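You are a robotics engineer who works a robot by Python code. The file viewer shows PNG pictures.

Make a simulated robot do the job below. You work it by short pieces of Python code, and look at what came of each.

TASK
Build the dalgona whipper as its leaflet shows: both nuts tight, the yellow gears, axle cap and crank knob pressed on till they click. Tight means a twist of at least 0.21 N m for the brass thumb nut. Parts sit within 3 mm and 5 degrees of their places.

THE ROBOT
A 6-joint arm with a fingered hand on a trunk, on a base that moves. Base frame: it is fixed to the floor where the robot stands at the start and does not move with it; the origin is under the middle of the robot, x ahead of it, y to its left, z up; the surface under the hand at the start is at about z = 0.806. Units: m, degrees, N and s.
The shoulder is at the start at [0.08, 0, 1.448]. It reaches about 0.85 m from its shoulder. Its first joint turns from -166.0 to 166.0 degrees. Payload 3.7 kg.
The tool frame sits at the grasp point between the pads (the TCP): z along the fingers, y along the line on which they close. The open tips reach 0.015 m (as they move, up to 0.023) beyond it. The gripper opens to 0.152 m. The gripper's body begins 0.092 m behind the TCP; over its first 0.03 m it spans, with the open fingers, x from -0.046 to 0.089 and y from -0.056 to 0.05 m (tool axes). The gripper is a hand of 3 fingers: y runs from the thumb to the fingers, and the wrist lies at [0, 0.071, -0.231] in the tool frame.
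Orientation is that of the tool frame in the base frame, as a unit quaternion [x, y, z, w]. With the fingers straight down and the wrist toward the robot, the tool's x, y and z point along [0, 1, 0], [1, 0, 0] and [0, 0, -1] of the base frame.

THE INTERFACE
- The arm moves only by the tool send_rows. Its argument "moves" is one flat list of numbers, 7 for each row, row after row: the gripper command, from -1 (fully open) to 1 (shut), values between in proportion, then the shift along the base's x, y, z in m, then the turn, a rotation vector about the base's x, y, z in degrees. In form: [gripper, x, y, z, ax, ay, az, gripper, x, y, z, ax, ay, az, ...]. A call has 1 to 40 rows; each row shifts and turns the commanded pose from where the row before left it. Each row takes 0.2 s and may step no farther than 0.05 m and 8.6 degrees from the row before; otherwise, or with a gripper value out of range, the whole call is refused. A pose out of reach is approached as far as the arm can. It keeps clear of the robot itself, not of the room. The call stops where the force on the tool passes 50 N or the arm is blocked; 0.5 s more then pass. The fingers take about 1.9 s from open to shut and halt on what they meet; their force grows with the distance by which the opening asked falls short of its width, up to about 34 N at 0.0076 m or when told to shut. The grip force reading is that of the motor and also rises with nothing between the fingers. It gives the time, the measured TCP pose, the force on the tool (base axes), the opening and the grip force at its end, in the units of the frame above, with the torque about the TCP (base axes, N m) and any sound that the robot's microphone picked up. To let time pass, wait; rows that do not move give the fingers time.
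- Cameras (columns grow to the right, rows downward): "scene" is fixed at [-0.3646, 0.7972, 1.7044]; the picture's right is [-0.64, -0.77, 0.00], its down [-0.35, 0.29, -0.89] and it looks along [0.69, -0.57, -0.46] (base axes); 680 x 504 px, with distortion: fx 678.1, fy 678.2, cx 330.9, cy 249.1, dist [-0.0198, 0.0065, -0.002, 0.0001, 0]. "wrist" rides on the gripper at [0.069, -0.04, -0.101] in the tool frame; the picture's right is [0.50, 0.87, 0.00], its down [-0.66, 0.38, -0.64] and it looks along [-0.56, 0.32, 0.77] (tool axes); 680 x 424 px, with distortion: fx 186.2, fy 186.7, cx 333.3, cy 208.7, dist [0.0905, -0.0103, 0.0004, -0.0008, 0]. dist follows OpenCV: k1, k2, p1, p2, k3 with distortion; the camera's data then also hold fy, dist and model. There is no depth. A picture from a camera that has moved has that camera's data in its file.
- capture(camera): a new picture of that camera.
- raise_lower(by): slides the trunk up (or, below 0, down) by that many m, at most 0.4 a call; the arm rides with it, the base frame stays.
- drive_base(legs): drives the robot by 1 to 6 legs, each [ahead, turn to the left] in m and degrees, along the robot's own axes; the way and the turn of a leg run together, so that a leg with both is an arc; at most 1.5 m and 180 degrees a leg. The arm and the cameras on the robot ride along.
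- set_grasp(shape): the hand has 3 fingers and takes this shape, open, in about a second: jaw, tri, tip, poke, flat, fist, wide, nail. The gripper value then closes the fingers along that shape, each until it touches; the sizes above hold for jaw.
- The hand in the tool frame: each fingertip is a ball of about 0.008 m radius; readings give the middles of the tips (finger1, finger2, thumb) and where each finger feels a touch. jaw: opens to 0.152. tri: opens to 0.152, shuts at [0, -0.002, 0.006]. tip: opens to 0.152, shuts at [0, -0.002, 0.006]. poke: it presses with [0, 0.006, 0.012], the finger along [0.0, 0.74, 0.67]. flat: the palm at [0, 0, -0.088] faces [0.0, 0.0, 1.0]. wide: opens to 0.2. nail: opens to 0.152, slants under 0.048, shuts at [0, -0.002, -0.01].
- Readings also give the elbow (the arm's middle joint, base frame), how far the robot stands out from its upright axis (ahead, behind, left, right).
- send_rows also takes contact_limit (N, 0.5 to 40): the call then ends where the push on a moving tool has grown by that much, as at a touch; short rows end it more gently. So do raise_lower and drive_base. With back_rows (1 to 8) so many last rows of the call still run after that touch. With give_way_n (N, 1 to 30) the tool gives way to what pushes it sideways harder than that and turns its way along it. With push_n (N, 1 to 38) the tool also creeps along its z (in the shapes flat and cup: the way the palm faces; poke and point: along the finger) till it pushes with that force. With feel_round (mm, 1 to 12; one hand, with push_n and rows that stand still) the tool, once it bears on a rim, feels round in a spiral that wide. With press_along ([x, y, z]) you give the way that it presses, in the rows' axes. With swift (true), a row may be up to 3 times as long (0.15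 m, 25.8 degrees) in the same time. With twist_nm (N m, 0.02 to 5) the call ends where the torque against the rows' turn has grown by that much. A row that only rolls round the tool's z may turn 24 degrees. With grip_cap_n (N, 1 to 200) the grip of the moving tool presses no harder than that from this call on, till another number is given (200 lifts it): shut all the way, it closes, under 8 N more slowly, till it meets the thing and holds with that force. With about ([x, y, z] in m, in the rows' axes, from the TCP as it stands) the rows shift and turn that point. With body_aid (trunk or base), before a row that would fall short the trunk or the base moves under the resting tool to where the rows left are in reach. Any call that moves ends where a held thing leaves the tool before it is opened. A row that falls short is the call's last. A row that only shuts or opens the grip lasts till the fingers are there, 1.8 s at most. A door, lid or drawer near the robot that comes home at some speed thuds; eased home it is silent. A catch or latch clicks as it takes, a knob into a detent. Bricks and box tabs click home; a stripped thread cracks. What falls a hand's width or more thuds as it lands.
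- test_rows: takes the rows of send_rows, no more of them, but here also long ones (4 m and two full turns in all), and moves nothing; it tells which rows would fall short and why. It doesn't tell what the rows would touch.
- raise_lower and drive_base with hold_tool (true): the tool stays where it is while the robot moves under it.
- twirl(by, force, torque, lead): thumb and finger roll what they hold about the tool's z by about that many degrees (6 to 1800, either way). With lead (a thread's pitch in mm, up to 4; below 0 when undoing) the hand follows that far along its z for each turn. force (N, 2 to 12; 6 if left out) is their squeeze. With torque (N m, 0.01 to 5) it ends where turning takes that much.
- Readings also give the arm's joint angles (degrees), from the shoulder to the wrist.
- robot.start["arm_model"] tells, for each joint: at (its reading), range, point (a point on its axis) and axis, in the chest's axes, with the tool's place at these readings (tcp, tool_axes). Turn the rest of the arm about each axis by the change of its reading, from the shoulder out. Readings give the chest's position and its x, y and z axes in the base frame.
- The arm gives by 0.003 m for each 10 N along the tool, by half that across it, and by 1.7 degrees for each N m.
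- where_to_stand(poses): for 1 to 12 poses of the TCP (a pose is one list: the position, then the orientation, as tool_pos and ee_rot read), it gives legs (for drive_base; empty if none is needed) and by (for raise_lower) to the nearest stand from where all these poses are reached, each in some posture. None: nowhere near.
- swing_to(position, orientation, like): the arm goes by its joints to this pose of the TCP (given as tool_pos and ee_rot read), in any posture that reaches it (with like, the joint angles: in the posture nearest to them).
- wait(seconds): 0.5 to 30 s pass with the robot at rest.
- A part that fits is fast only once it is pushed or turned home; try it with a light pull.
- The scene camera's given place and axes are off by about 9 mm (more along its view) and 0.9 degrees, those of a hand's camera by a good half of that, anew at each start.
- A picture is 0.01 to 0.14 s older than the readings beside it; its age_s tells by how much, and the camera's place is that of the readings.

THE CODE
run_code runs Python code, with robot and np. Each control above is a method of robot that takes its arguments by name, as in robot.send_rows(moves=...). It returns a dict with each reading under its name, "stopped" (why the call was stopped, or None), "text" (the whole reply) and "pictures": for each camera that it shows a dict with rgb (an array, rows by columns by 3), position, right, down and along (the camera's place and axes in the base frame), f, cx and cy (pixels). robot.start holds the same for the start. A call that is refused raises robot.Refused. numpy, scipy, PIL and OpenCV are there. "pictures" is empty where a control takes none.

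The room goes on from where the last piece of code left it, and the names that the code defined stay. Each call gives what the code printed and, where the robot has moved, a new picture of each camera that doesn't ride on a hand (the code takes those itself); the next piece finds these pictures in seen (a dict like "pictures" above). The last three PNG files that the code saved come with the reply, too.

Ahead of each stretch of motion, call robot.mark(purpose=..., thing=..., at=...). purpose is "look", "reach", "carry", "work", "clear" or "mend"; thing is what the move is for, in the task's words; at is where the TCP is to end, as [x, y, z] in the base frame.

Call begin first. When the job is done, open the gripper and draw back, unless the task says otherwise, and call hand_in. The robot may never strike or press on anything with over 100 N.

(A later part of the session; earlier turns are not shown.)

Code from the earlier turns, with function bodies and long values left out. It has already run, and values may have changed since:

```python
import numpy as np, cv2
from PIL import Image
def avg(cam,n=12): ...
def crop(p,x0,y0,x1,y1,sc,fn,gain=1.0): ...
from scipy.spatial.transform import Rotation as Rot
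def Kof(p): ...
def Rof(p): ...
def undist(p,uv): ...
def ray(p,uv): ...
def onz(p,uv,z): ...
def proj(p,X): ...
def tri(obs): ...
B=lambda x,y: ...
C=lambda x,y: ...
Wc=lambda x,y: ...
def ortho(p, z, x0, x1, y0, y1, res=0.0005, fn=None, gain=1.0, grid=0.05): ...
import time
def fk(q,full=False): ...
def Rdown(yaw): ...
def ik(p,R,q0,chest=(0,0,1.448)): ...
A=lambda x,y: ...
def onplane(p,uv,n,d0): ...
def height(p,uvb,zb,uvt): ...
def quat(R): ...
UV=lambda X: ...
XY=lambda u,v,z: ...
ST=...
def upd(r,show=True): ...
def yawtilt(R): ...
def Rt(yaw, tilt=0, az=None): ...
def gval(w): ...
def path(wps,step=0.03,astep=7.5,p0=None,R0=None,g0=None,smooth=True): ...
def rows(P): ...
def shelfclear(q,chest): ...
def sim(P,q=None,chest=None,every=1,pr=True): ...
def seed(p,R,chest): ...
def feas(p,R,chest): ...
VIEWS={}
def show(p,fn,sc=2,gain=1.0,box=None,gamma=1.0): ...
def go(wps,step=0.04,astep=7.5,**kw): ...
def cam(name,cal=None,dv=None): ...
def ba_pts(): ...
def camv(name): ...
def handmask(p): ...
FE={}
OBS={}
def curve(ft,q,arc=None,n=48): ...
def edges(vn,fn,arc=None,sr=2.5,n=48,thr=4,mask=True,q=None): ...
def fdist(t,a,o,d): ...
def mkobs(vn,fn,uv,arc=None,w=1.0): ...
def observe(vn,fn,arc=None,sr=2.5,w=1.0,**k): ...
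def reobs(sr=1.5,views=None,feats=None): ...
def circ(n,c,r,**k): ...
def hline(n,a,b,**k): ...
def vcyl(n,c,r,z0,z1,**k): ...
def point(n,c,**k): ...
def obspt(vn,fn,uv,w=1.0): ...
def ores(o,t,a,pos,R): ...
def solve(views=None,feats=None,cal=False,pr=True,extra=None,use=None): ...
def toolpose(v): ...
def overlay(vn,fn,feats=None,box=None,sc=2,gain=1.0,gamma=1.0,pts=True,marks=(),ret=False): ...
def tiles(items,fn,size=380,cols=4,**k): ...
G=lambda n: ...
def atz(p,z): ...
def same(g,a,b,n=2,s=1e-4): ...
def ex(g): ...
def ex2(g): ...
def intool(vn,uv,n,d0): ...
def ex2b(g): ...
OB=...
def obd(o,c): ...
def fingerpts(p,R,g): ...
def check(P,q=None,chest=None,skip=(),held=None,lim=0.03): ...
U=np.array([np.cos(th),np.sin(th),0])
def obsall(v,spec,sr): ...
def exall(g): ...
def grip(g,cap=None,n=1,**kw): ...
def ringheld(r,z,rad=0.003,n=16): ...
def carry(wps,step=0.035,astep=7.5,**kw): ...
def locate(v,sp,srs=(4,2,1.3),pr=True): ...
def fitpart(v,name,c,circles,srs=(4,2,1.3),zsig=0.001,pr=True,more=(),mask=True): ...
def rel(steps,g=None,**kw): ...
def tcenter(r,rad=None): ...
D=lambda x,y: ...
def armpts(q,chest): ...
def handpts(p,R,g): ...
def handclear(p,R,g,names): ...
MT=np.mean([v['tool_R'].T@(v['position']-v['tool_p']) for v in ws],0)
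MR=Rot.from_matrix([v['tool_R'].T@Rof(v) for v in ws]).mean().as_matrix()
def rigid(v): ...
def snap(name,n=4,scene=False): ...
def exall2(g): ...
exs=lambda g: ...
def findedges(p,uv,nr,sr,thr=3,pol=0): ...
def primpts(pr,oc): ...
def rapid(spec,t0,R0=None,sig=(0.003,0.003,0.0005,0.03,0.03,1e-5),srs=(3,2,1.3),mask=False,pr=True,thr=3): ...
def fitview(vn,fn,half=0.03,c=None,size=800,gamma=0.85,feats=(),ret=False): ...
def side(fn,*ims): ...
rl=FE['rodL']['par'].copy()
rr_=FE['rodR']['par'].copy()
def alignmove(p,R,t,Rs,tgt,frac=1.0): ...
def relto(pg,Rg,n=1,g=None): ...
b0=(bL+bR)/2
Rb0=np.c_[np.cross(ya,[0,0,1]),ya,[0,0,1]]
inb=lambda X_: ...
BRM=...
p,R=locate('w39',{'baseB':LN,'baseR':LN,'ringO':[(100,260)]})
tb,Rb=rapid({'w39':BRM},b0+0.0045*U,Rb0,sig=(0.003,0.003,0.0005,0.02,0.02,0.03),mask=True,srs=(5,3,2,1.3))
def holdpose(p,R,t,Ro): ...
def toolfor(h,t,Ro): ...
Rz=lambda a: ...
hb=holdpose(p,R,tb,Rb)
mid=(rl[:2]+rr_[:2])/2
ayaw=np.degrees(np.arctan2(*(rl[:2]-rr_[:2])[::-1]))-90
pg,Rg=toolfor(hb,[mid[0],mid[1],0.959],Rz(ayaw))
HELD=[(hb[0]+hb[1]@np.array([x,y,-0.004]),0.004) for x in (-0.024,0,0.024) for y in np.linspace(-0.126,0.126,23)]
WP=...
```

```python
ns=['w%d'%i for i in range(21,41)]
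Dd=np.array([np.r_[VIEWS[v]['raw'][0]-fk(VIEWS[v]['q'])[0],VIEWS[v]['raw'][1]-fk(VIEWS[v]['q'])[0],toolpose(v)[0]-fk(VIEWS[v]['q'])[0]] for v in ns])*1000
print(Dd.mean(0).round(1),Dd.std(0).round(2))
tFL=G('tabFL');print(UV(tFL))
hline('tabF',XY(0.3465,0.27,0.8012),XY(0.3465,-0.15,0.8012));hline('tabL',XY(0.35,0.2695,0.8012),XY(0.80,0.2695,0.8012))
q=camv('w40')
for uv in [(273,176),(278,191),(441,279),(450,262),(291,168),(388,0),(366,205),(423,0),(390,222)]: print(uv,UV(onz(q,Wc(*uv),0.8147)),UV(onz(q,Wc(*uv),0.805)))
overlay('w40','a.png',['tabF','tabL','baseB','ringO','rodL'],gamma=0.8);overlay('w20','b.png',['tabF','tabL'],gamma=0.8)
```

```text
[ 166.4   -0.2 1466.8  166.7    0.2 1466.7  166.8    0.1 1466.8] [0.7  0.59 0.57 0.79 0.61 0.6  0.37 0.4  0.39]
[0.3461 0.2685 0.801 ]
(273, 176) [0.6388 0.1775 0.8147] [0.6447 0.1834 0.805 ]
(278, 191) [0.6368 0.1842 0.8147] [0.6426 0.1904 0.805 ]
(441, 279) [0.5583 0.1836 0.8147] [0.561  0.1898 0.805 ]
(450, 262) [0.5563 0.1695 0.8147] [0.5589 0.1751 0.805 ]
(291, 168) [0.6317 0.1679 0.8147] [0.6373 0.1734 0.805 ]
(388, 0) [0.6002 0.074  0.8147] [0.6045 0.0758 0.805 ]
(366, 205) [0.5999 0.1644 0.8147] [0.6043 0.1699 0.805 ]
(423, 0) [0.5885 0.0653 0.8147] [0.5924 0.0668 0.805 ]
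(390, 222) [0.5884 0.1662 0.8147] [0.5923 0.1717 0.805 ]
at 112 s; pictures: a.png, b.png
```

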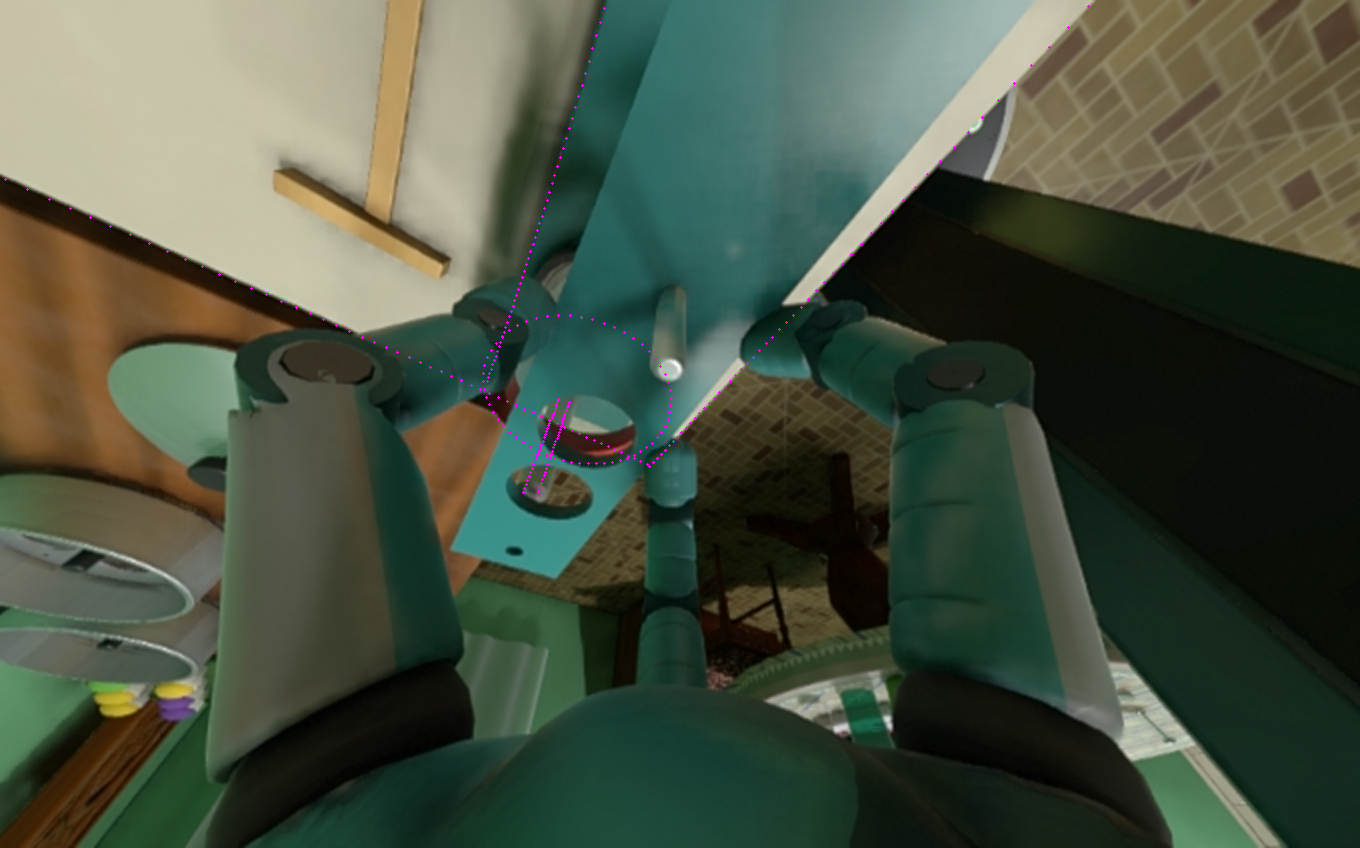

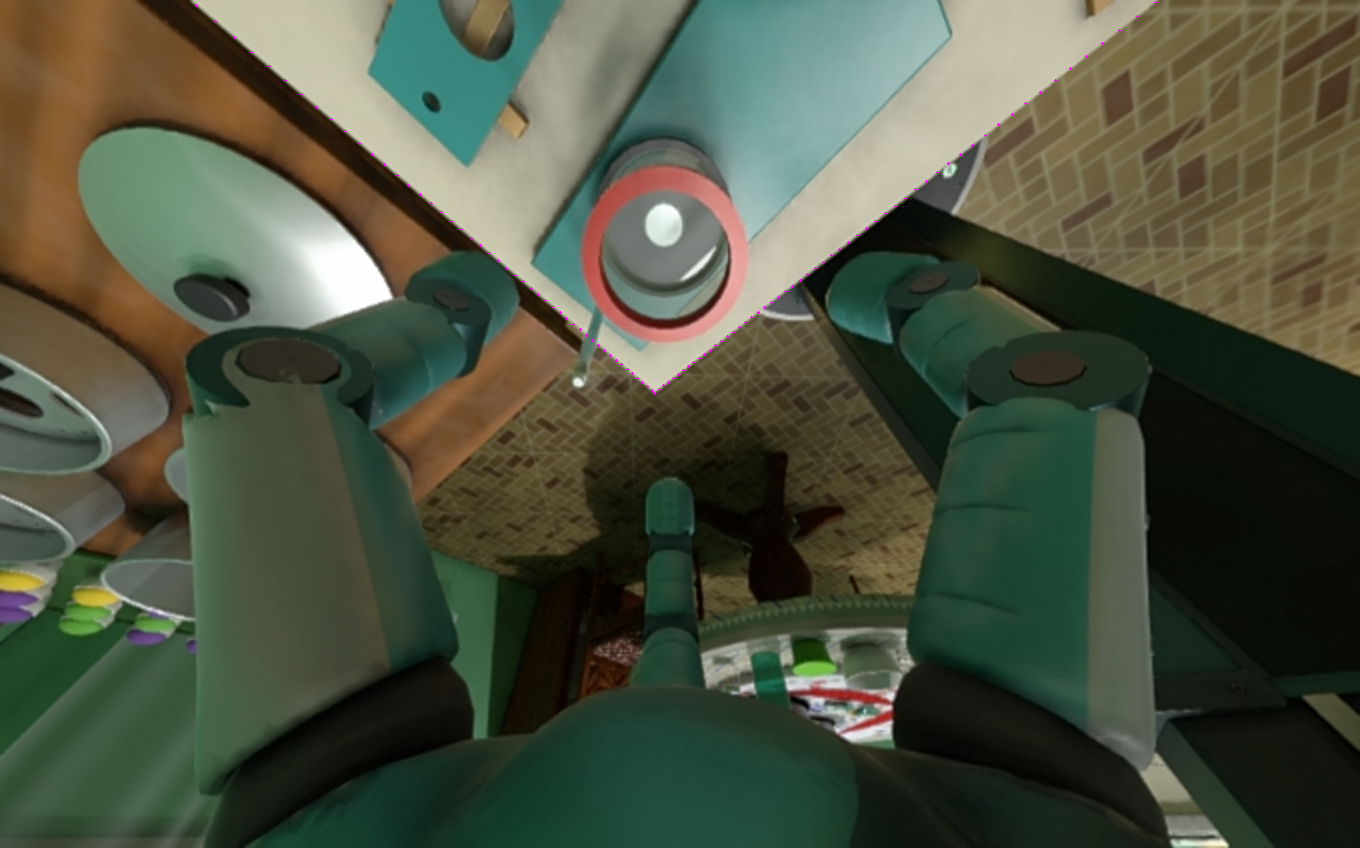

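```python
CHEST=np.array([0.1666,0.0001,1.4668])
def rigid2(v,chest):
    if 'rawR' not in v: v['rawR']=v['tool_R'].copy()
    pf,Rf=fk(v['q']); pm=(4*(pf+chest)+v['raw'][0]+v['raw'][1])/6; Rm=Rot.from_matrix([Rf,v['rawR']]).mean(weights=[1,1]).as_matrix()
    v['tool_p'],v['tool_R']=pm,Rm; v['position']=pm+Rm@MT; v['right'],v['down'],v['along']=(Rm@MR).T; v['loose']=0.6
for rng in [range(5,15),range(15,20),range(20,41)]:
    vs=[VIEWS['w%d'%i] for i in rng]; ch=np.mean([(v['raw'][0]+v['raw'][1])/2-fk(v['q'])[0] for v in vs],0); print(ch)
    for v in vs: rigid2(v,np.array([CHEST[0],CHEST[1],ch[2]]))
_snap1=snap
def snap(name,n=4,scene=False):
    p=_snap1(name,n,scene); rigid2(p,CHEST); ST['p'],ST['R']=p['tool_p'].copy(),p['tool_R'].copy(); return p
WV=['w0','w1','w2','w3','w4','w5','w6','w8','w10','w13','w15','w16','w18','w20','w21','w23','w25','w27','w28','w30','w32','w35','w37']
for v in [k[0] for k in OBS if k[0] not in WV and k[0][0]=='w']: pass
for v in WV[5:]: solve([v],pr=False)
for v,fs_ in {'w0':['tabF'],'w2':['tabF'],'w3':['tabF','tabL'],'w4':['tabF','tabL'],'w5':['tabF','tabL'],'w6':['tabL'],'w8':['tabF','tabL'],'w10':['tabL'],'w13':['tabF','tabL'],'w15':['tabF','tabL'],'w16':['tabL'],'w18':['tabF','tabL'],'w20':['tabF','tabL'],'w21':['tabL'],'w23':['tabF','tabL'],'w25':['tabF','tabL'],'w27':['tabL'],'w28':['tabL'],'w30':['tabF','tabL'],'w32':['tabF','tabL'],'w35':['tabF','tabL'],'w37':['tabL']}.items():
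    for f in fs_: observe(v,f,[(-0.97,0.97)],sr=2,thr=12)
def exall3(g): return np.r_[exall2(g),(g('tabF')[2]-g('holdB')[2])/3e-4,(g('tabL')[2]-g('holdB')[2])/3e-4,exs(g),same(g,'ringO','ringI',3)]
fs=[f for f in FE if not FE[f].get('tmp') and f!='ringB']
t0=time.time();res=solve(WV,fs,cal=True,extra=exall3,pr=['boss','rodL','rodR','tabF','tabL','brL','brR','ringO','holdB','baseB'],use=lambda v,f:v in WV or v=='S0');print(time.time()-t0)
```

```text
[ 0.1664 -0.0002  1.2832]
[0.1668 0.0003 1.3568]
[0.1665 0.     1.4667]
cal w [-0.0019  0.0038  0.0009 -0.0038  0.0063 -0.0031] [0.0003 0.0006 0.0006 0.0005 0.0007 0.0007] 
cal s [-0.0039  0.0002  0.0076  0.0006  0.0059  0.0016]
w0 dtool mm [-0.1  0.5  0.2] deg [ 0.02  0.   -0.03] sd [0.5 0.5 0.4]
w1 dtool mm [-0.8 -0.3 -0. ] deg [-0.01  0.05  0.09] sd [0.4 0.4 0.3]
w2 dtool mm [ 0.3  1.  -0.6] deg [0.08 0.02 0.  ] sd [0.4 0.4 0.3]
w3 dtool mm [-0.3  0.4  0.2] deg [ 0.13 -0.05 -0.02] sd [0.3 0.4 0.3]
w4 dtool mm [-0.2 -0.3 -0.2] deg [ 0.01 -0.07  0.01] sd [0.4 0.4 0.2]
w5 dtool mm [ 0.3 -0.  -0.1] deg [-0.04  0.07 -0.  ] sd [0.2 0.2 0.1]
w6 dtool mm [-0.2 -0.4 -0.7] deg [ 0.01  0.06 -0.04] sd [0.3 0.3 0.2]
w8 dtool mm [ 0.  -0.   0.2] deg [-0.05  0.06 -0.03] sd [0.2 0.2 0.2]
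w10 dtool mm [0.2 0.2 0.1] deg [ 0.01 -0.04 -0.02] sd [0.3 0.2 0.2]
w13 dtool mm [-0.3 -0.2  0.2] deg [0.01 0.03 0.01] sd [0.2 0.2 0.2]
w15 dtool mm [-0.2 -0.4 -0. ] deg [-0.02  0.01  0.02] sd [0.3 0.2 0.2]
w16 dtool mm [-0.  -0.  -0.1] deg [ 0.04 -0.02  0.01] sd [0.3 0.3 0.3]
w18 dtool mm [-0.  -0.2  0.2] deg [ 0.02 -0.04  0.05] sd [0.3 0.2 0.2]
w20 dtool mm [-0.1 -0.   0.2] deg [-0.04  0.02 -0.02] sd [0.3 0.3 0.2]
w21 dtool mm [-0.4 -0.  -0.3] deg [-0.05 -0.03 -0.  ] sd [0.3 0.2 0.3]
w23 dtool mm [0.  0.2 0. ] deg [-0.03 -0.03 -0.03] sd [0.3 0.3 0.2]
w25 dtool mm [-0.2 -0.1  0.1] deg [-0.02 -0.04 -0.02] sd [0.3 0.3 0.2]
w27 dtool mm [0.4 0.2 0.3] deg [0.05 0.04 0.01] sd [0.2 0.2 0.2]
w28 dtool mm [0.5 0.3 0.1] deg [-0.   -0.04  0.01] sd [0.3 0.3 0.3]
w30 dtool mm [-0.   0.2  0.1] deg [ 0.01 -0.03  0.08] sd [0.3 0.3 0.3]
w32 dtool mm [ 0.4 -0.3 -0.2] deg [ 0.01 -0.01  0.04] sd [0.3 0.3 0.2]
w35 dtool mm [-0.2 -0.4  0.2] deg [-0.04  0.02 -0.03] sd [0.3 0.2 0.2]
w37 dtool mm [ 0.3  0.4 -0. ] deg [ 0.04 -0.04 -0.05] sd [0.2 0.2 0.2]
boss [0.4229 0.2357 0.8207 0.0137] sd [0.3 0.3 0.8 0.1] {'w2': 0.19, 'w3': 0.08, 'w4': 0.08, 'w5': 0.09, 'w8': 0.11, 'w10': 0.19}
brL [0.5482 0.3199 0.8219 0.0045] sd [0.3 0.3 0.8 0. ] {'w4': 0.11, 'w5': 0.2, 'w8': 0.19, 'w10': 0.16, 'w13': 0.21, 'w15': 0.11, 'w18': 0.07, 'w20': 0.11, 'w23': 0.05, 'w25': 0.04, 'w27': 0.09, 'w37': 0.19}
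brR [0.5929 0.0944 0.8219 0.0044] sd [0.3 0.3 0.8 0. ] {'w2': 0.17, 'w21': 0.16, 'w28': 0.16, 'w30': 0.05, 'w32': 0.06, 'w35': 0.09}
baseB [ 0.4879  0.2117  0.8156 -1.311 ] sd [ 5.1 19.3  0.8  1.3] {'w2': 0.27, 'w3': 0.52, 'w4': 0.16, 'w5': 0.41, 'S0': 0.12, 'w23': 0.36, 'w25': 0.4, 'w30': 0.4, 'w32': 0.51, 'w35': 0.35, 'w37': 0.13}
rodL [0.4041 0.3079 0.0041 0.825 ] sd [0.4 0.3 0. ] {'w3': 0.11, 'w4': 0.16, 'w5': 0.13, 'S0': 0.33, 'w8': 0.14, 'w10': 0.16, 'w13': 0.1, 'w15': 0.14, 'w18': 0.15, 'w20': 0.25}
rodR [0.4631 0.0857 0.0039 0.825 ] sd [0.2 0.4 0.1] {'w1': 0.07, 'w2': 0.08, 'S0': 0.19, 'w30': 0.14, 'w32': 0.15}
holdB [0.7003 0.3502 0.8002 0.049 ] sd [0.4 0.4 0.8 0.1] {'w3': 0.07, 'S0': 0.07, 'w4': 0.17, 'w6': 0.07}
ringO [0.4233 0.2348 0.9103 0.0457] sd [0.3 0.3 0.8 0.1] {'w23': 0.09, 'w25': 0.11, 'w27': 0.07, 'w30': 0.07, 'w32': 0.1, 'w35': 0.22}
tabF [ 0.3274  0.1269  0.7999 -1.3755] sd [ 3.9 19.6  0.8  1. ] {'w2': 0.07, 'w3': 0.15, 'w4': 0.09, 'w5': 0.05, 'w8': 0.08, 'w13': 0.07, 'w15': 0.08, 'w18': 0.11, 'w20': 0.12, 'w23': 0.08, 'w25': 0.1, 'w30': 0.08, 'w32': 0.06, 'w35': 0.08}
tabL [0.5107 0.3776 0.7997 0.1955] sd [19.6  3.9  0.8  1. ] {'w3': 0.11, 'w4': 0.15, 'w5': 0.17, 'w6': 0.19, 'w8': 0.08, 'w10': 0.07, 'w13': 0.13, 'w15': 0.04, 'w16': 0.08, 'w18': 0.04, 'w20': 0.11, 'w21': 0.18, 'w23': 0.16, 'w25': 0.14, 'w27': 0.08, 'w28': 0.24, 'w30': 0.09, 'w32': 0.09, 'w35': 0.11, 'w37': 0.08}
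29.87485694885254
at 112 s; pictures: none, as the robot has not moved
```

```python
rl=FE['rodL']['par'].copy();rr_=FE['rodR']['par'].copy();bs=FE['boss']['par'].copy()
mid=(rl[:2]+rr_[:2])/2; ayaw=np.degrees(np.arctan2(*(rl[:2]-rr_[:2])[::-1]))-90;print(mid,ayaw,np.linalg.norm(rl[:2]-rr_[:2]))
bL,bR=FE['brL']['par'][:3],FE['brR']['par'][:3];b0=(bL+bR)/2;ya=(bL-bR)/np.linalg.norm(bL-bR);ya[2]=0;Rb0=np.c_[np.cross(ya,[0,0,1]),ya,[0,0,1]]
HA,HB,AX=inb(FE['brA']['par'][:3]),inb(FE['brB']['par'][:3]),inb(G('axle'));HL=inb(bL)[1];hw=(inb(FE['breB']['par'][:3])[0]-inb(FE['breF']['par'][:3])[0])/2;eL=inb(FE['breL']['par'][:3])[1];print(HA,HB,AX,HL,hw,eL)
BRM=[('c',HA*[1,1,0],0.0187,None),('c',HB*[1,1,0],0.0188,None),('c',[0,HL,0],0.0045,None),('l',[hw,-0.1,0],[hw,0.0,0]),('l',[hw,0.0,0],[hw,0.125,0]),('l',[-hw,-0.1,0],[-hw,0,0]),('l',[-hw,0,0],[-hw,0.125,0]),('l',[-0.025,eL,0],[0.025,eL,0])]
BRS=[('c',HA*[1,1,0],0.0187,[(-90,30),(150,270)]),('c',HB*[1,1,0],0.0188,None),('c',[0,HL,0],0.0045,None),('c',[0,-HL,0],0.0045,None),('l',[hw,0.01,0],[hw,0.125,0]),('l',[hw,-0.125,0],[hw,-0.06,0]),('l',[-hw,0.04,0],[-hw,0.125,0]),('l',[-0.025,eL,0],[0.025,eL,0])]
def bridgefit(v,hb):
    p,R=locate(v,{'tabF':[(-0.3,0.5)],'tabL':[(-0.2,0.9)],'baseB':[(-0.1,0.8)]},srs=(2,1.3))
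    out=None
    for spec in [{'S'+v:BRS},{v:BRM},{v:BRM,'S'+v:BRS}]:
        tb,Rb=rapid(spec,p+R@hb[0],R@hb[1],sig=(0.003,0.003,0.001,0.01,0.01,0.02),mask=True,pr=len(spec)==2)
        l,r_=tb+Rb@[0,HL,0],tb+Rb@[0,-HL,0]; print(list(spec),'L to rod',(rl[:2]-l[:2])*1000,'z %.4f'%l[2],'R to rod',(rr_[:2]-r_[:2])*1000,'z %.4f'%r_[2])
    return p,R,tb,Rb
p,R,tb,Rb=bridgefit('w40',hb)
side('a.png',fitview('w40',None,0.13,ret=True),fitview('Sw40',None,0.13,ret=True,feats=['rodL','rodR']))
```

```text
[0.4336 0.1968] 14.87343345800545 0.22991657885170394
[-0.0001  0.0191 -0.    ] [-0.0001  0.0609 -0.0001] [-0.0006 -0.0439  0.0381] 0.11493960221993363 0.028040300786779278 0.12982527362168325
w40 dtool mm [-0.   0.1  0.3] deg [ 0.01 -0.    0.  ] sd [0.3 0.4 0.3]
   {'tabF': (13, 0.05), 'tabL': (11, 0.04), 'baseB': (19, 0.32)}
   tool [0.4197 0.175  0.9596] yaw 195.03 tilt 0.53 z axis [ 0.0092  0.0011 -1.    ]
['Sw40'] L to rod [2.5058 2.0325] z 0.9553 R to rod [2.388  1.9442] z 0.9581
['w40'] L to rod [1.4457 2.6064] z 0.9547 R to rod [1.6224 2.5994] z 0.9573
fit [0.432  0.1943 0.9559] axis [0.0173 0.0168 0.9997] yaw 14.83 sd [0.04 0.09 0.07 0.95 3.3  0.41] [('w40', 'c', 48, 0.14), ('w40', 'c', 48, 0.15), ('w40', 'c', 48, 0.26), ('w40', 'l', 15, 0.06), ('w40', 'l', 24, 0.1), ('w40', 'l', 17, 0.05), ('w40', 'l', 19, 0.12), ('w40', 'l', 24, 0.13), ('Sw40', 'c', 32, 0.11), ('Sw40', 'c', 48, 0.15), ('Sw40', 'c', 48, 0.1), ('Sw40', 'c', 48, 0.2), ('Sw40', 'l', 24, 0.19), ('Sw40', 'l', 18, 0.13), ('Sw40', 'l', 24, 0.05), ('Sw40', 'l', 24, 0.11)]
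['w40', 'Sw40'] L to rod [1.5236 2.4935] z 0.9546 R to rod [1.6337 2.4675] z 0.9573
at 112 s; pictures: a.png
```

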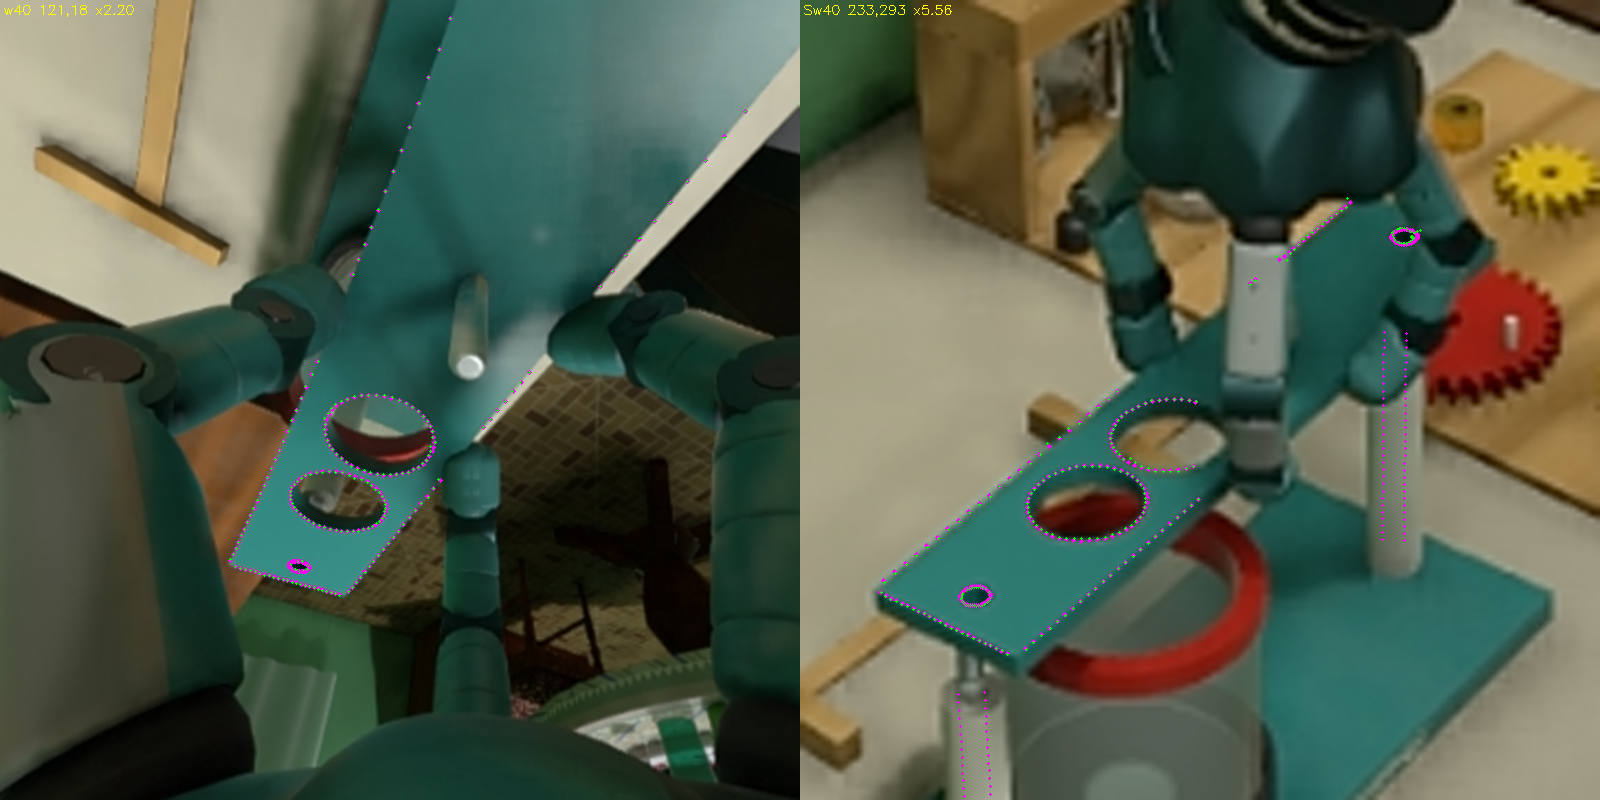

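```python
hb=holdpose(p,R,tb,Rb)
pg,Rg=toolfor(hb,[mid[0]+0.0001,mid[1]-0.0001,0.9535],Rz(ayaw));m=relto(pg,Rg,2);print(m[0])
r=rel(m)
snap('w41',scene=True)
p,R,tb,Rb=bridgefit('w41',hb)
```

```text
[np.float64(0.0008154010737954909), np.float64(0.0011583957602191997), np.float64(-0.0014793801043181953), np.float64(0.4814460969566036), np.float64(-0.4966267152635397), np.float64(0.015991742700869158)]
t 113.4 p [0.4217 0.1773 0.9566] yaw 195.37 tilt 1.56 F [-0.4, -0.1, -2.3] T [-0.02, 0.02, 0.0] w 0.0698 gf 17.7 q [-56.5, -18.2, 0.0, 127.7, -26.1, -77.0, -140.2] STOP: None
   > touch: [[0.0293, 0.0117, 0.0048], [-0.0298, 0.0109, 0.0048], [0.0, -0.0447, 0.0053]]
   > joints allow a turn about the tool's z of: [60.0, -20.0]
w41 dtool mm [0.3 0.2 0.2] deg [ 0.02 -0.03  0.02] sd [0.3 0.4 0.3]
   {'tabF': (13, 0.05), 'tabL': (12, 0.07), 'baseB': (18, 0.4)}
   tool [0.422  0.1777 0.9573] yaw 195.37 tilt 1.62 z axis [ 0.0219  0.0178 -0.9996]
['Sw41'] L to rod [ 0.1777 -0.1467] z 0.9536 R to rod [-1.2846 -0.5824] z 0.9548
['w41'] L to rod [-0.0322 -0.1532] z 0.9533 R to rod [-1.1347 -0.4892] z 0.9542
fit [0.4342 0.197  0.9539] axis [-0.0005  0.0042  1.    ] yaw 15.17 sd [0.04 0.09 0.07 0.96 3.29 0.4 ] [('w41', 'c', 47, 0.14), ('w41', 'c', 48, 0.21), ('w41', 'c', 48, 0.22), ('w41', 'l', 15, 0.08), ('w41', 'l', 24, 0.08), ('w41', 'l', 17, 0.09), ('w41', 'l', 18, 0.08), ('w41', 'l', 24, 0.06), ('Sw41', 'c', 32, 0.08), ('Sw41', 'c', 48, 0.14), ('Sw41', 'c', 48, 0.05), ('Sw41', 'c', 47, 0.18), ('Sw41', 'l', 24, 0.08), ('Sw41', 'l', 18, 0.2), ('Sw41', 'l', 24, 0.05), ('Sw41', 'l', 24, 0.12)]
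['w41', 'Sw41'] L to rod [-0.0587 -0.0403] z 0.9534 R to rod [-1.1925 -0.3853] z 0.9543
at 113 s; pictures: scene
```

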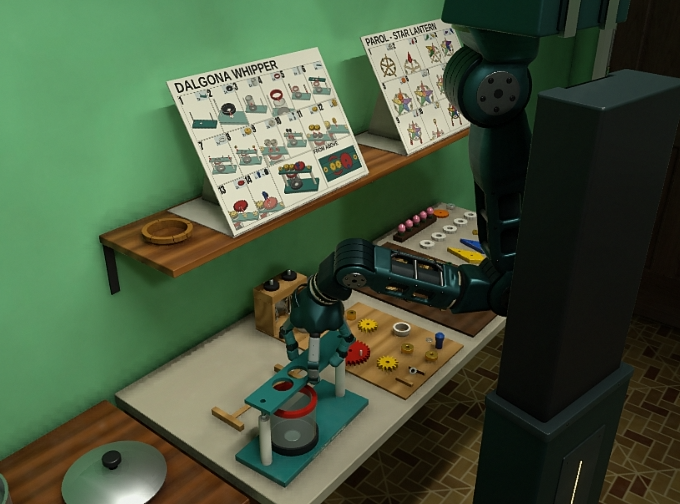

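```python
hb=holdpose(p,R,tb,Rb)
pg,Rg=toolfor(hb,[mid[0],mid[1],0.953],Rz(ayaw));m=relto(pg,Rg,1);m[0][3]*=0.5;m[0][4]*=0.5;print(m[0])
r=rel(m+[(0,0,-0.002),(0,0,-0.003),(0,0,-0.003),(0,0,-0.004),(0,0,-0.005),(0,0,-0.005),(0,0,-0.004),(0,0,-0.003),(0,0,-0.002)],contact_limit=4)
snap('w42',scene=True)
p,R,tb,Rb=bridgefit('w42',hb)
side('a.png',fitview('w42',None,0.13,ret=True),fitview('Sw42',None,0.13,ret=True))
```

```text
[np.float64(-0.0007232212376483971), np.float64(-0.0001637046750958271), np.float64(-0.0009371281784547048), np.float64(0.1191858592526597), np.float64(0.013841346086769738), np.float64(-0.29512556770123627)]
t 116.2 p [0.4207 0.1774 0.9274] yaw 195.11 tilt 1.78 F [-0.3, -0.7, -1.9] T [-0.05, -0.02, -0.02] w 0.0698 gf 18.9 q [-56.9, -19.0, 0.0, 121.6, -27.5, -71.0, -136.2] STOP: stopped in row 10: the force on the tool changed by as much as was asked; the commanded pose now lies on the row's line, as far along as the tool got
   > touch: [[0.0282, 0.0114, 0.0039], [-0.028, 0.0104, 0.004], [-0.0001, -0.046, 0.0063]]
   > joints allow a turn about the tool's z of: [60.0, -20.0]
   > stopped in row 10: the force on the tool changed by as much as was asked; the commanded pose now lies on the row's line, as far along as the tool got
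w42 dtool mm [-1.  -0.2 -0.5] deg [0.02 0.03 0.02] sd [0.3 0.4 0.2]
   {'tabF': (11, 0.13), 'tabL': (9, 0.05), 'baseB': (18, 0.46)}
   tool [0.4202 0.1778 0.9266] yaw 195.07 tilt 1.78 z axis [ 0.024   0.0198 -0.9995]
['Sw42'] L to rod [-1.3298 -0.1089] z 0.9236 R to rod [-1.9219 -0.3057] z 0.9236
['w42'] L to rod [ 0.1989 -0.5404] z 0.9240 R to rod [ 0.2398 -0.5691] z 0.9233
fit [0.4335 0.197  0.9239] axis [ 0.0066 -0.0015  1.    ] yaw 14.85 sd [0.04 0.1  0.08 1.02 3.59 0.41] [('w42', 'c', 47, 0.1), ('w42', 'c', 48, 0.22), ('w42', 'c', 47, 0.34), ('w42', 'l', 15, 0.1), ('w42', 'l', 24, 0.08), ('w42', 'l', 18, 0.1), ('w42', 'l', 18, 0.09), ('w42', 'l', 24, 0.13), ('Sw42', 'c', 32, 0.38), ('Sw42', 'c', 48, 0.28), ('Sw42', 'c', 45, 0.62), ('Sw42', 'c', 45, 0.76), ('Sw42', 'l', 23, 0.44), ('Sw42', 'l', 19, 0.27), ('Sw42', 'l', 24, 0.44), ('Sw42', 'l', 24, 0.08)]
['w42', 'Sw42'] L to rod [ 0.0433 -0.2482] z 0.9242 R to rod [ 0.1654 -0.2556] z 0.9235
at 116 s; pictures: scene, a.png
```

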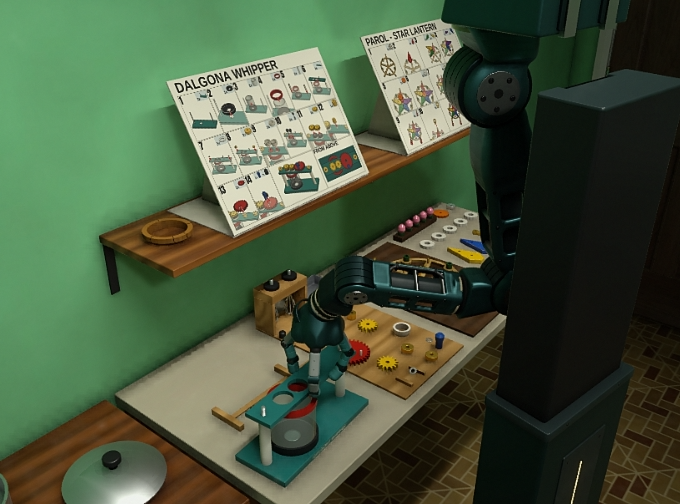

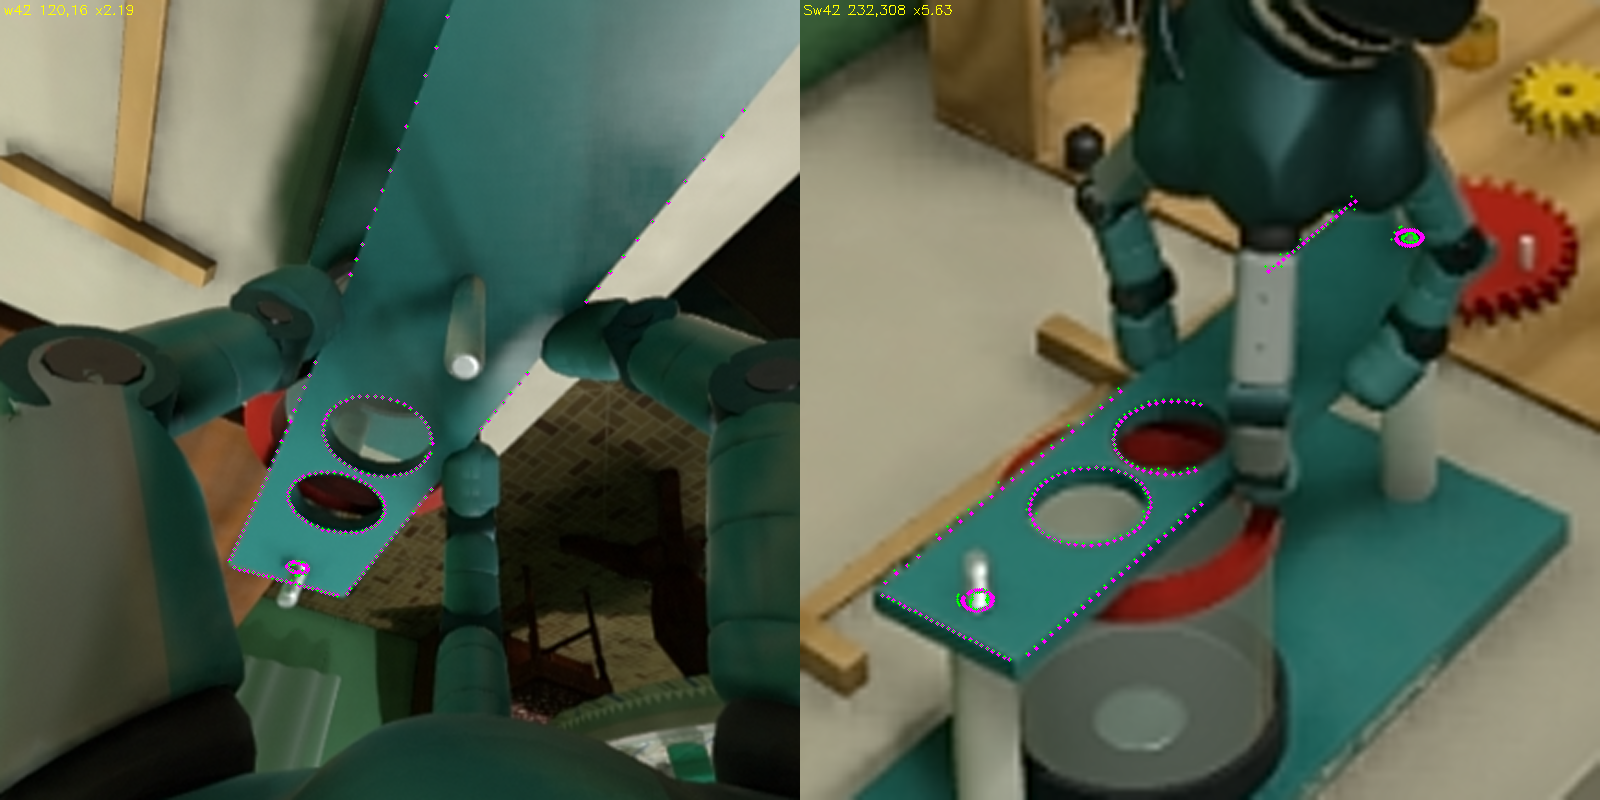

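```python
bridge_t,bridge_R=np.array([mid[0],mid[1],0.9238]),Rz(ayaw)
w2c,e=tri([(camv('w2'),Wc(666,66)),(camv('S0'),B(1176,774)),(camv('w21'),Wc(1277,98)),(camv('w28'),Wc(1193,217))]);print(w2c,UV(w2c),e)
w1c=G('wash1');print(w1c)
Rw=Rot.from_rotvec(U*np.radians(-30)).as_matrix()
WM=[('c',0,0.008,None),('c',0,0.0044,None)]
tw2,Rw2=rapid({'w2':WM,'S0':WM,'w21':[('c',0,0.008,[(100,260)]),WM[1]],'w28':[('c',0,0.008,[(100,260)]),WM[1]]},w2c,Rw,sig=(0.002,0.002,0.002,0.3,0.3,1e-5),srs=(2,1.5,1.2));print(UV(tw2),UV(Rw2[:,2]),np.degrees(np.arccos(Rw2[2,2])))
ims=[fitview(v,None,0.025,size=400,ret=True) for v in ['w2','w21','w28','S0']]
tw1,Rw1=rapid({'w0':WM,'w1':WM,'S0':WM},atz(w1c,0.8066),None,sig=(0.002,0.002,0.0005,1e-5,1e-5,1e-5),srs=(2,1.5,1.2))
ims2=[fitview(v,None,0.025,size=400,ret=True) for v in ['w0','w1','S0','S0']]
Image.fromarray(np.vstack([np.hstack(ims),np.hstack(ims2)])).save('a.png')
```

```text
[ 0.425  -0.087   0.8113] [ 0.3995 -0.1689  0.8113] [0.0002 0.0005 0.0001 0.0004]
[ 0.4852 -0.2034  0.807 ]
fit [ 0.4248 -0.0862  0.8116] axis [-0.1132  0.5641  0.8179] yaw 2.03 sd [ 0.09  0.06  0.1  11.98 13.7   0.01] [('w2', 'c', 48, 0.16), ('w2', 'c', 48, 0.28), ('S0', 'c', 48, 0.38), ('S0', 'c', 48, 0.37), ('w21', 'c', 22, 0.11), ('w21', 'c', 44, 0.35), ('w28', 'c', 22, 0.18), ('w28', 'c', 46, 0.7)]
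[ 0.3995 -0.1681  0.8116] [0.     0.5754 0.8179] 35.12546184734566
fit [ 0.4854 -0.204   0.8064] axis [ 0. -0.  1.] yaw -0.00 sd [0.09 0.13 0.34 0.01 0.01 0.01] [('w0', 'c', 48, 0.31), ('w0', 'c', 48, 0.12), ('w1', 'c', 48, 0.31), ('w1', 'c', 48, 0.08), ('S0', 'c', 48, 0.19), ('S0', 'c', 45, 0.31)]
at 116 s; pictures: a.png
```

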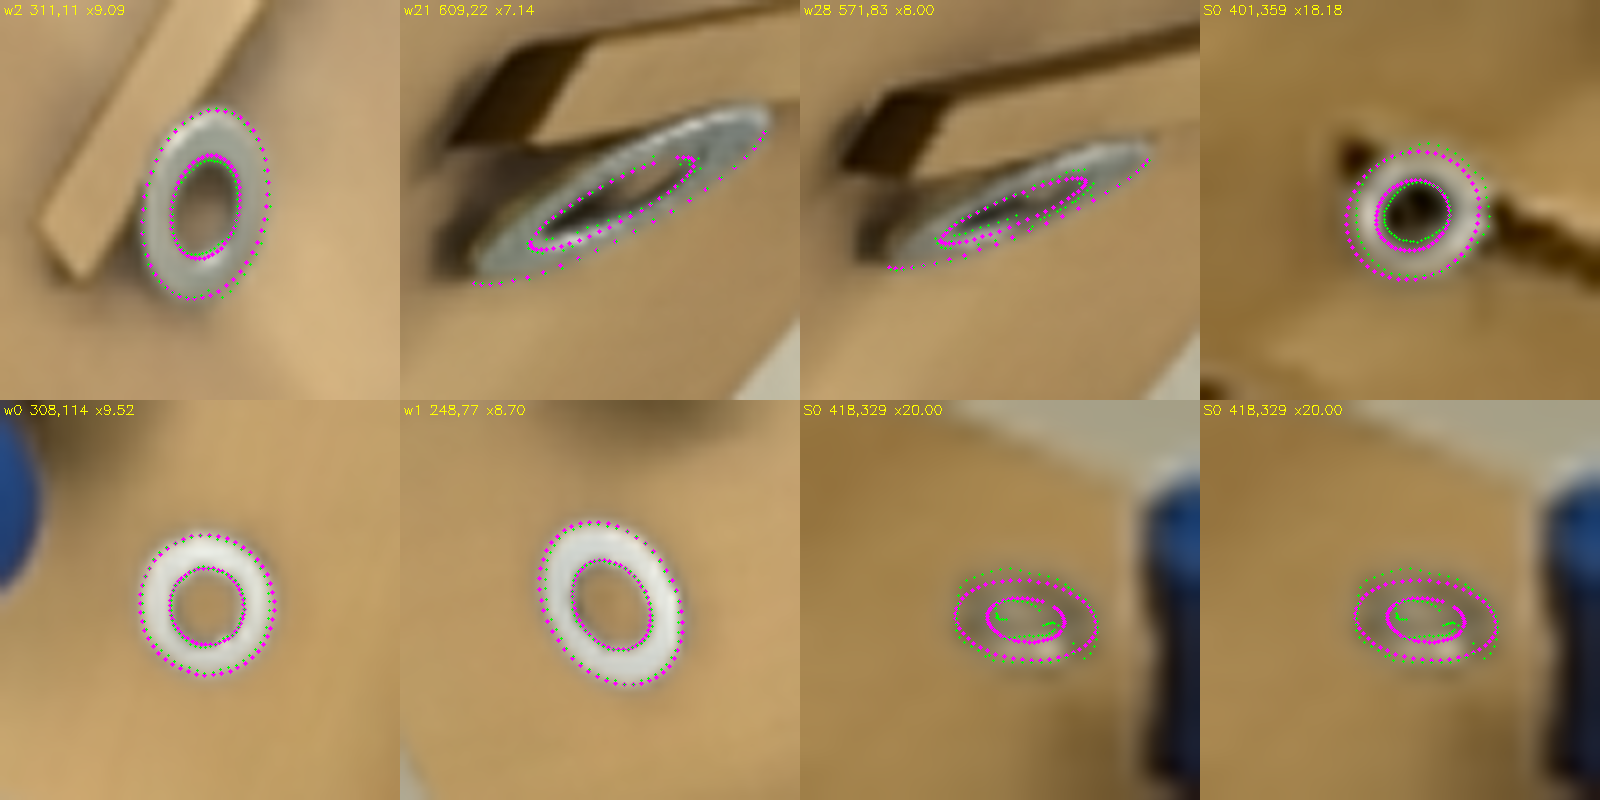

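```python
robot.mark(purpose='clear',thing='teal bridge',at=[0.425,0.17,0.985])
r=grip(gval(0.088))
p0=ST['p'].copy()
r=go([([0.4205,0.1778,0.955],Rt(195),None,0.03),([0.425,0.165,0.988],Rt(192),None)])
robot.mark(purpose='reach',thing='washer',at=[float(tw1[0]),float(tw1[1]),0.82])
r=upd(robot.set_grasp(shape='nail'));ST['g']=-1.0;print(r['fingertips'],r['shape'])
snap('w43',scene=True)
p,R=locate('w43',{'tabF':[(-0.3,0.5)],'tabL':[(-0.2,0.9)],'baseB':[(-0.1,0.8)]},srs=(2,1.3))
BRM2=BRM[:2]+BRM[3:]
tb,Rb=rapid({'w43':BRM2,'Sw43':BRS[:2]+BRS[4:]},bridge_t,bridge_R,sig=(0.001,0.001,0.001,0.01,0.01,0.005),mask=True);print(tb+Rb@[0,HL,0],tb+Rb@[0,-HL,0])
show(VIEWS['w43'],'a.png',gamma=0.8);show(VIEWS['Sw43'],'b.png',7,box=(220,290,390,490),gamma=0.7)
```

```text
t 117.7 p [0.4209 0.1781 0.9257] yaw 195.11 tilt 1.78 F [0.2, 0.9, 0.4] T [0.0, 0.02, 0.06] w 0.09 gf 0.0 q [-56.9, -19.1, 0.0, 121.4, -27.5, -70.8, -136.1] STOP: None
   > mean force: [-0.47, -0.07, 0.81]
   > joints allow a turn about the tool's z of: [60.0, -20.0]
   tips [[0.0457, 0.0261, 0.0067], [-0.0448, 0.0262, 0.0057], [-0.0001, -0.0536, 0.0066]]
t 118.6 p [0.4259 0.1625 0.9868] yaw 191.77 tilt 0.26 F [0.1, 0.4, 0.2] T [-0.03, -0.03, 0.0] w 0.0888 gf 0.1 q [-53.3, -16.5, 0.0, 133.6, -25.1, -85.6, -143.8] STOP: None
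   > joints allow a turn about the tool's z of: [40.0, -20.0]
t 119.5 p [0.4258 0.1627 0.9868] yaw 191.93 tilt 0.46 F [-0.7, 0.0, 0.0] T [0.03, 0.03, 0.02] w 0.147 gf 0.1 q [-53.3, -16.4, 0.0, 133.5, -25.2, -85.7, -143.8] STOP: None
[[0.0723, 0.041, 0.0074], [-0.0733, 0.0419, 0.0059], [0.0002, -0.0852, 0.0056]] nail
w43 dtool mm [-0.3  0.2 -0.2] deg [ 0.07 -0.01  0.07] sd [0.3 0.4 0.3]
   {'tabF': (20, 0.19), 'tabL': (17, 0.08), 'baseB': (22, 0.49)}
   tool [0.4254 0.1635 0.9866] yaw 191.93 tilt 0.28 z axis [-0.0042 -0.0023 -1.    ]
fit [0.4336 0.1969 0.924 ] axis [ 0.0001 -0.0023  1.    ] yaw 14.88 sd [0.05 0.11 0.12 1.68 4.48 0.61] [('w43', 'c', 48, 0.09), ('w43', 'c', 48, 0.26), ('w43', 'l', 24, 0.08), ('w43', 'l', 23, 0.08), ('w43', 'l', 24, 0.13), ('w43', 'l', 24, 0.1), ('w43', 'l', 24, 0.11), ('Sw43', 'c', 32, 0.2), ('Sw43', 'c', 48, 0.16), ('Sw43', 'l', 24, 0.27), ('Sw43', 'l', 17, 0.12), ('Sw43', 'l', 24, 0.18), ('Sw43', 'l', 24, 0.2)]
[0.4041 0.308  0.9243] [0.4632 0.0858 0.9237]
at 119 s; pictures: scene, a.png, b.png
```

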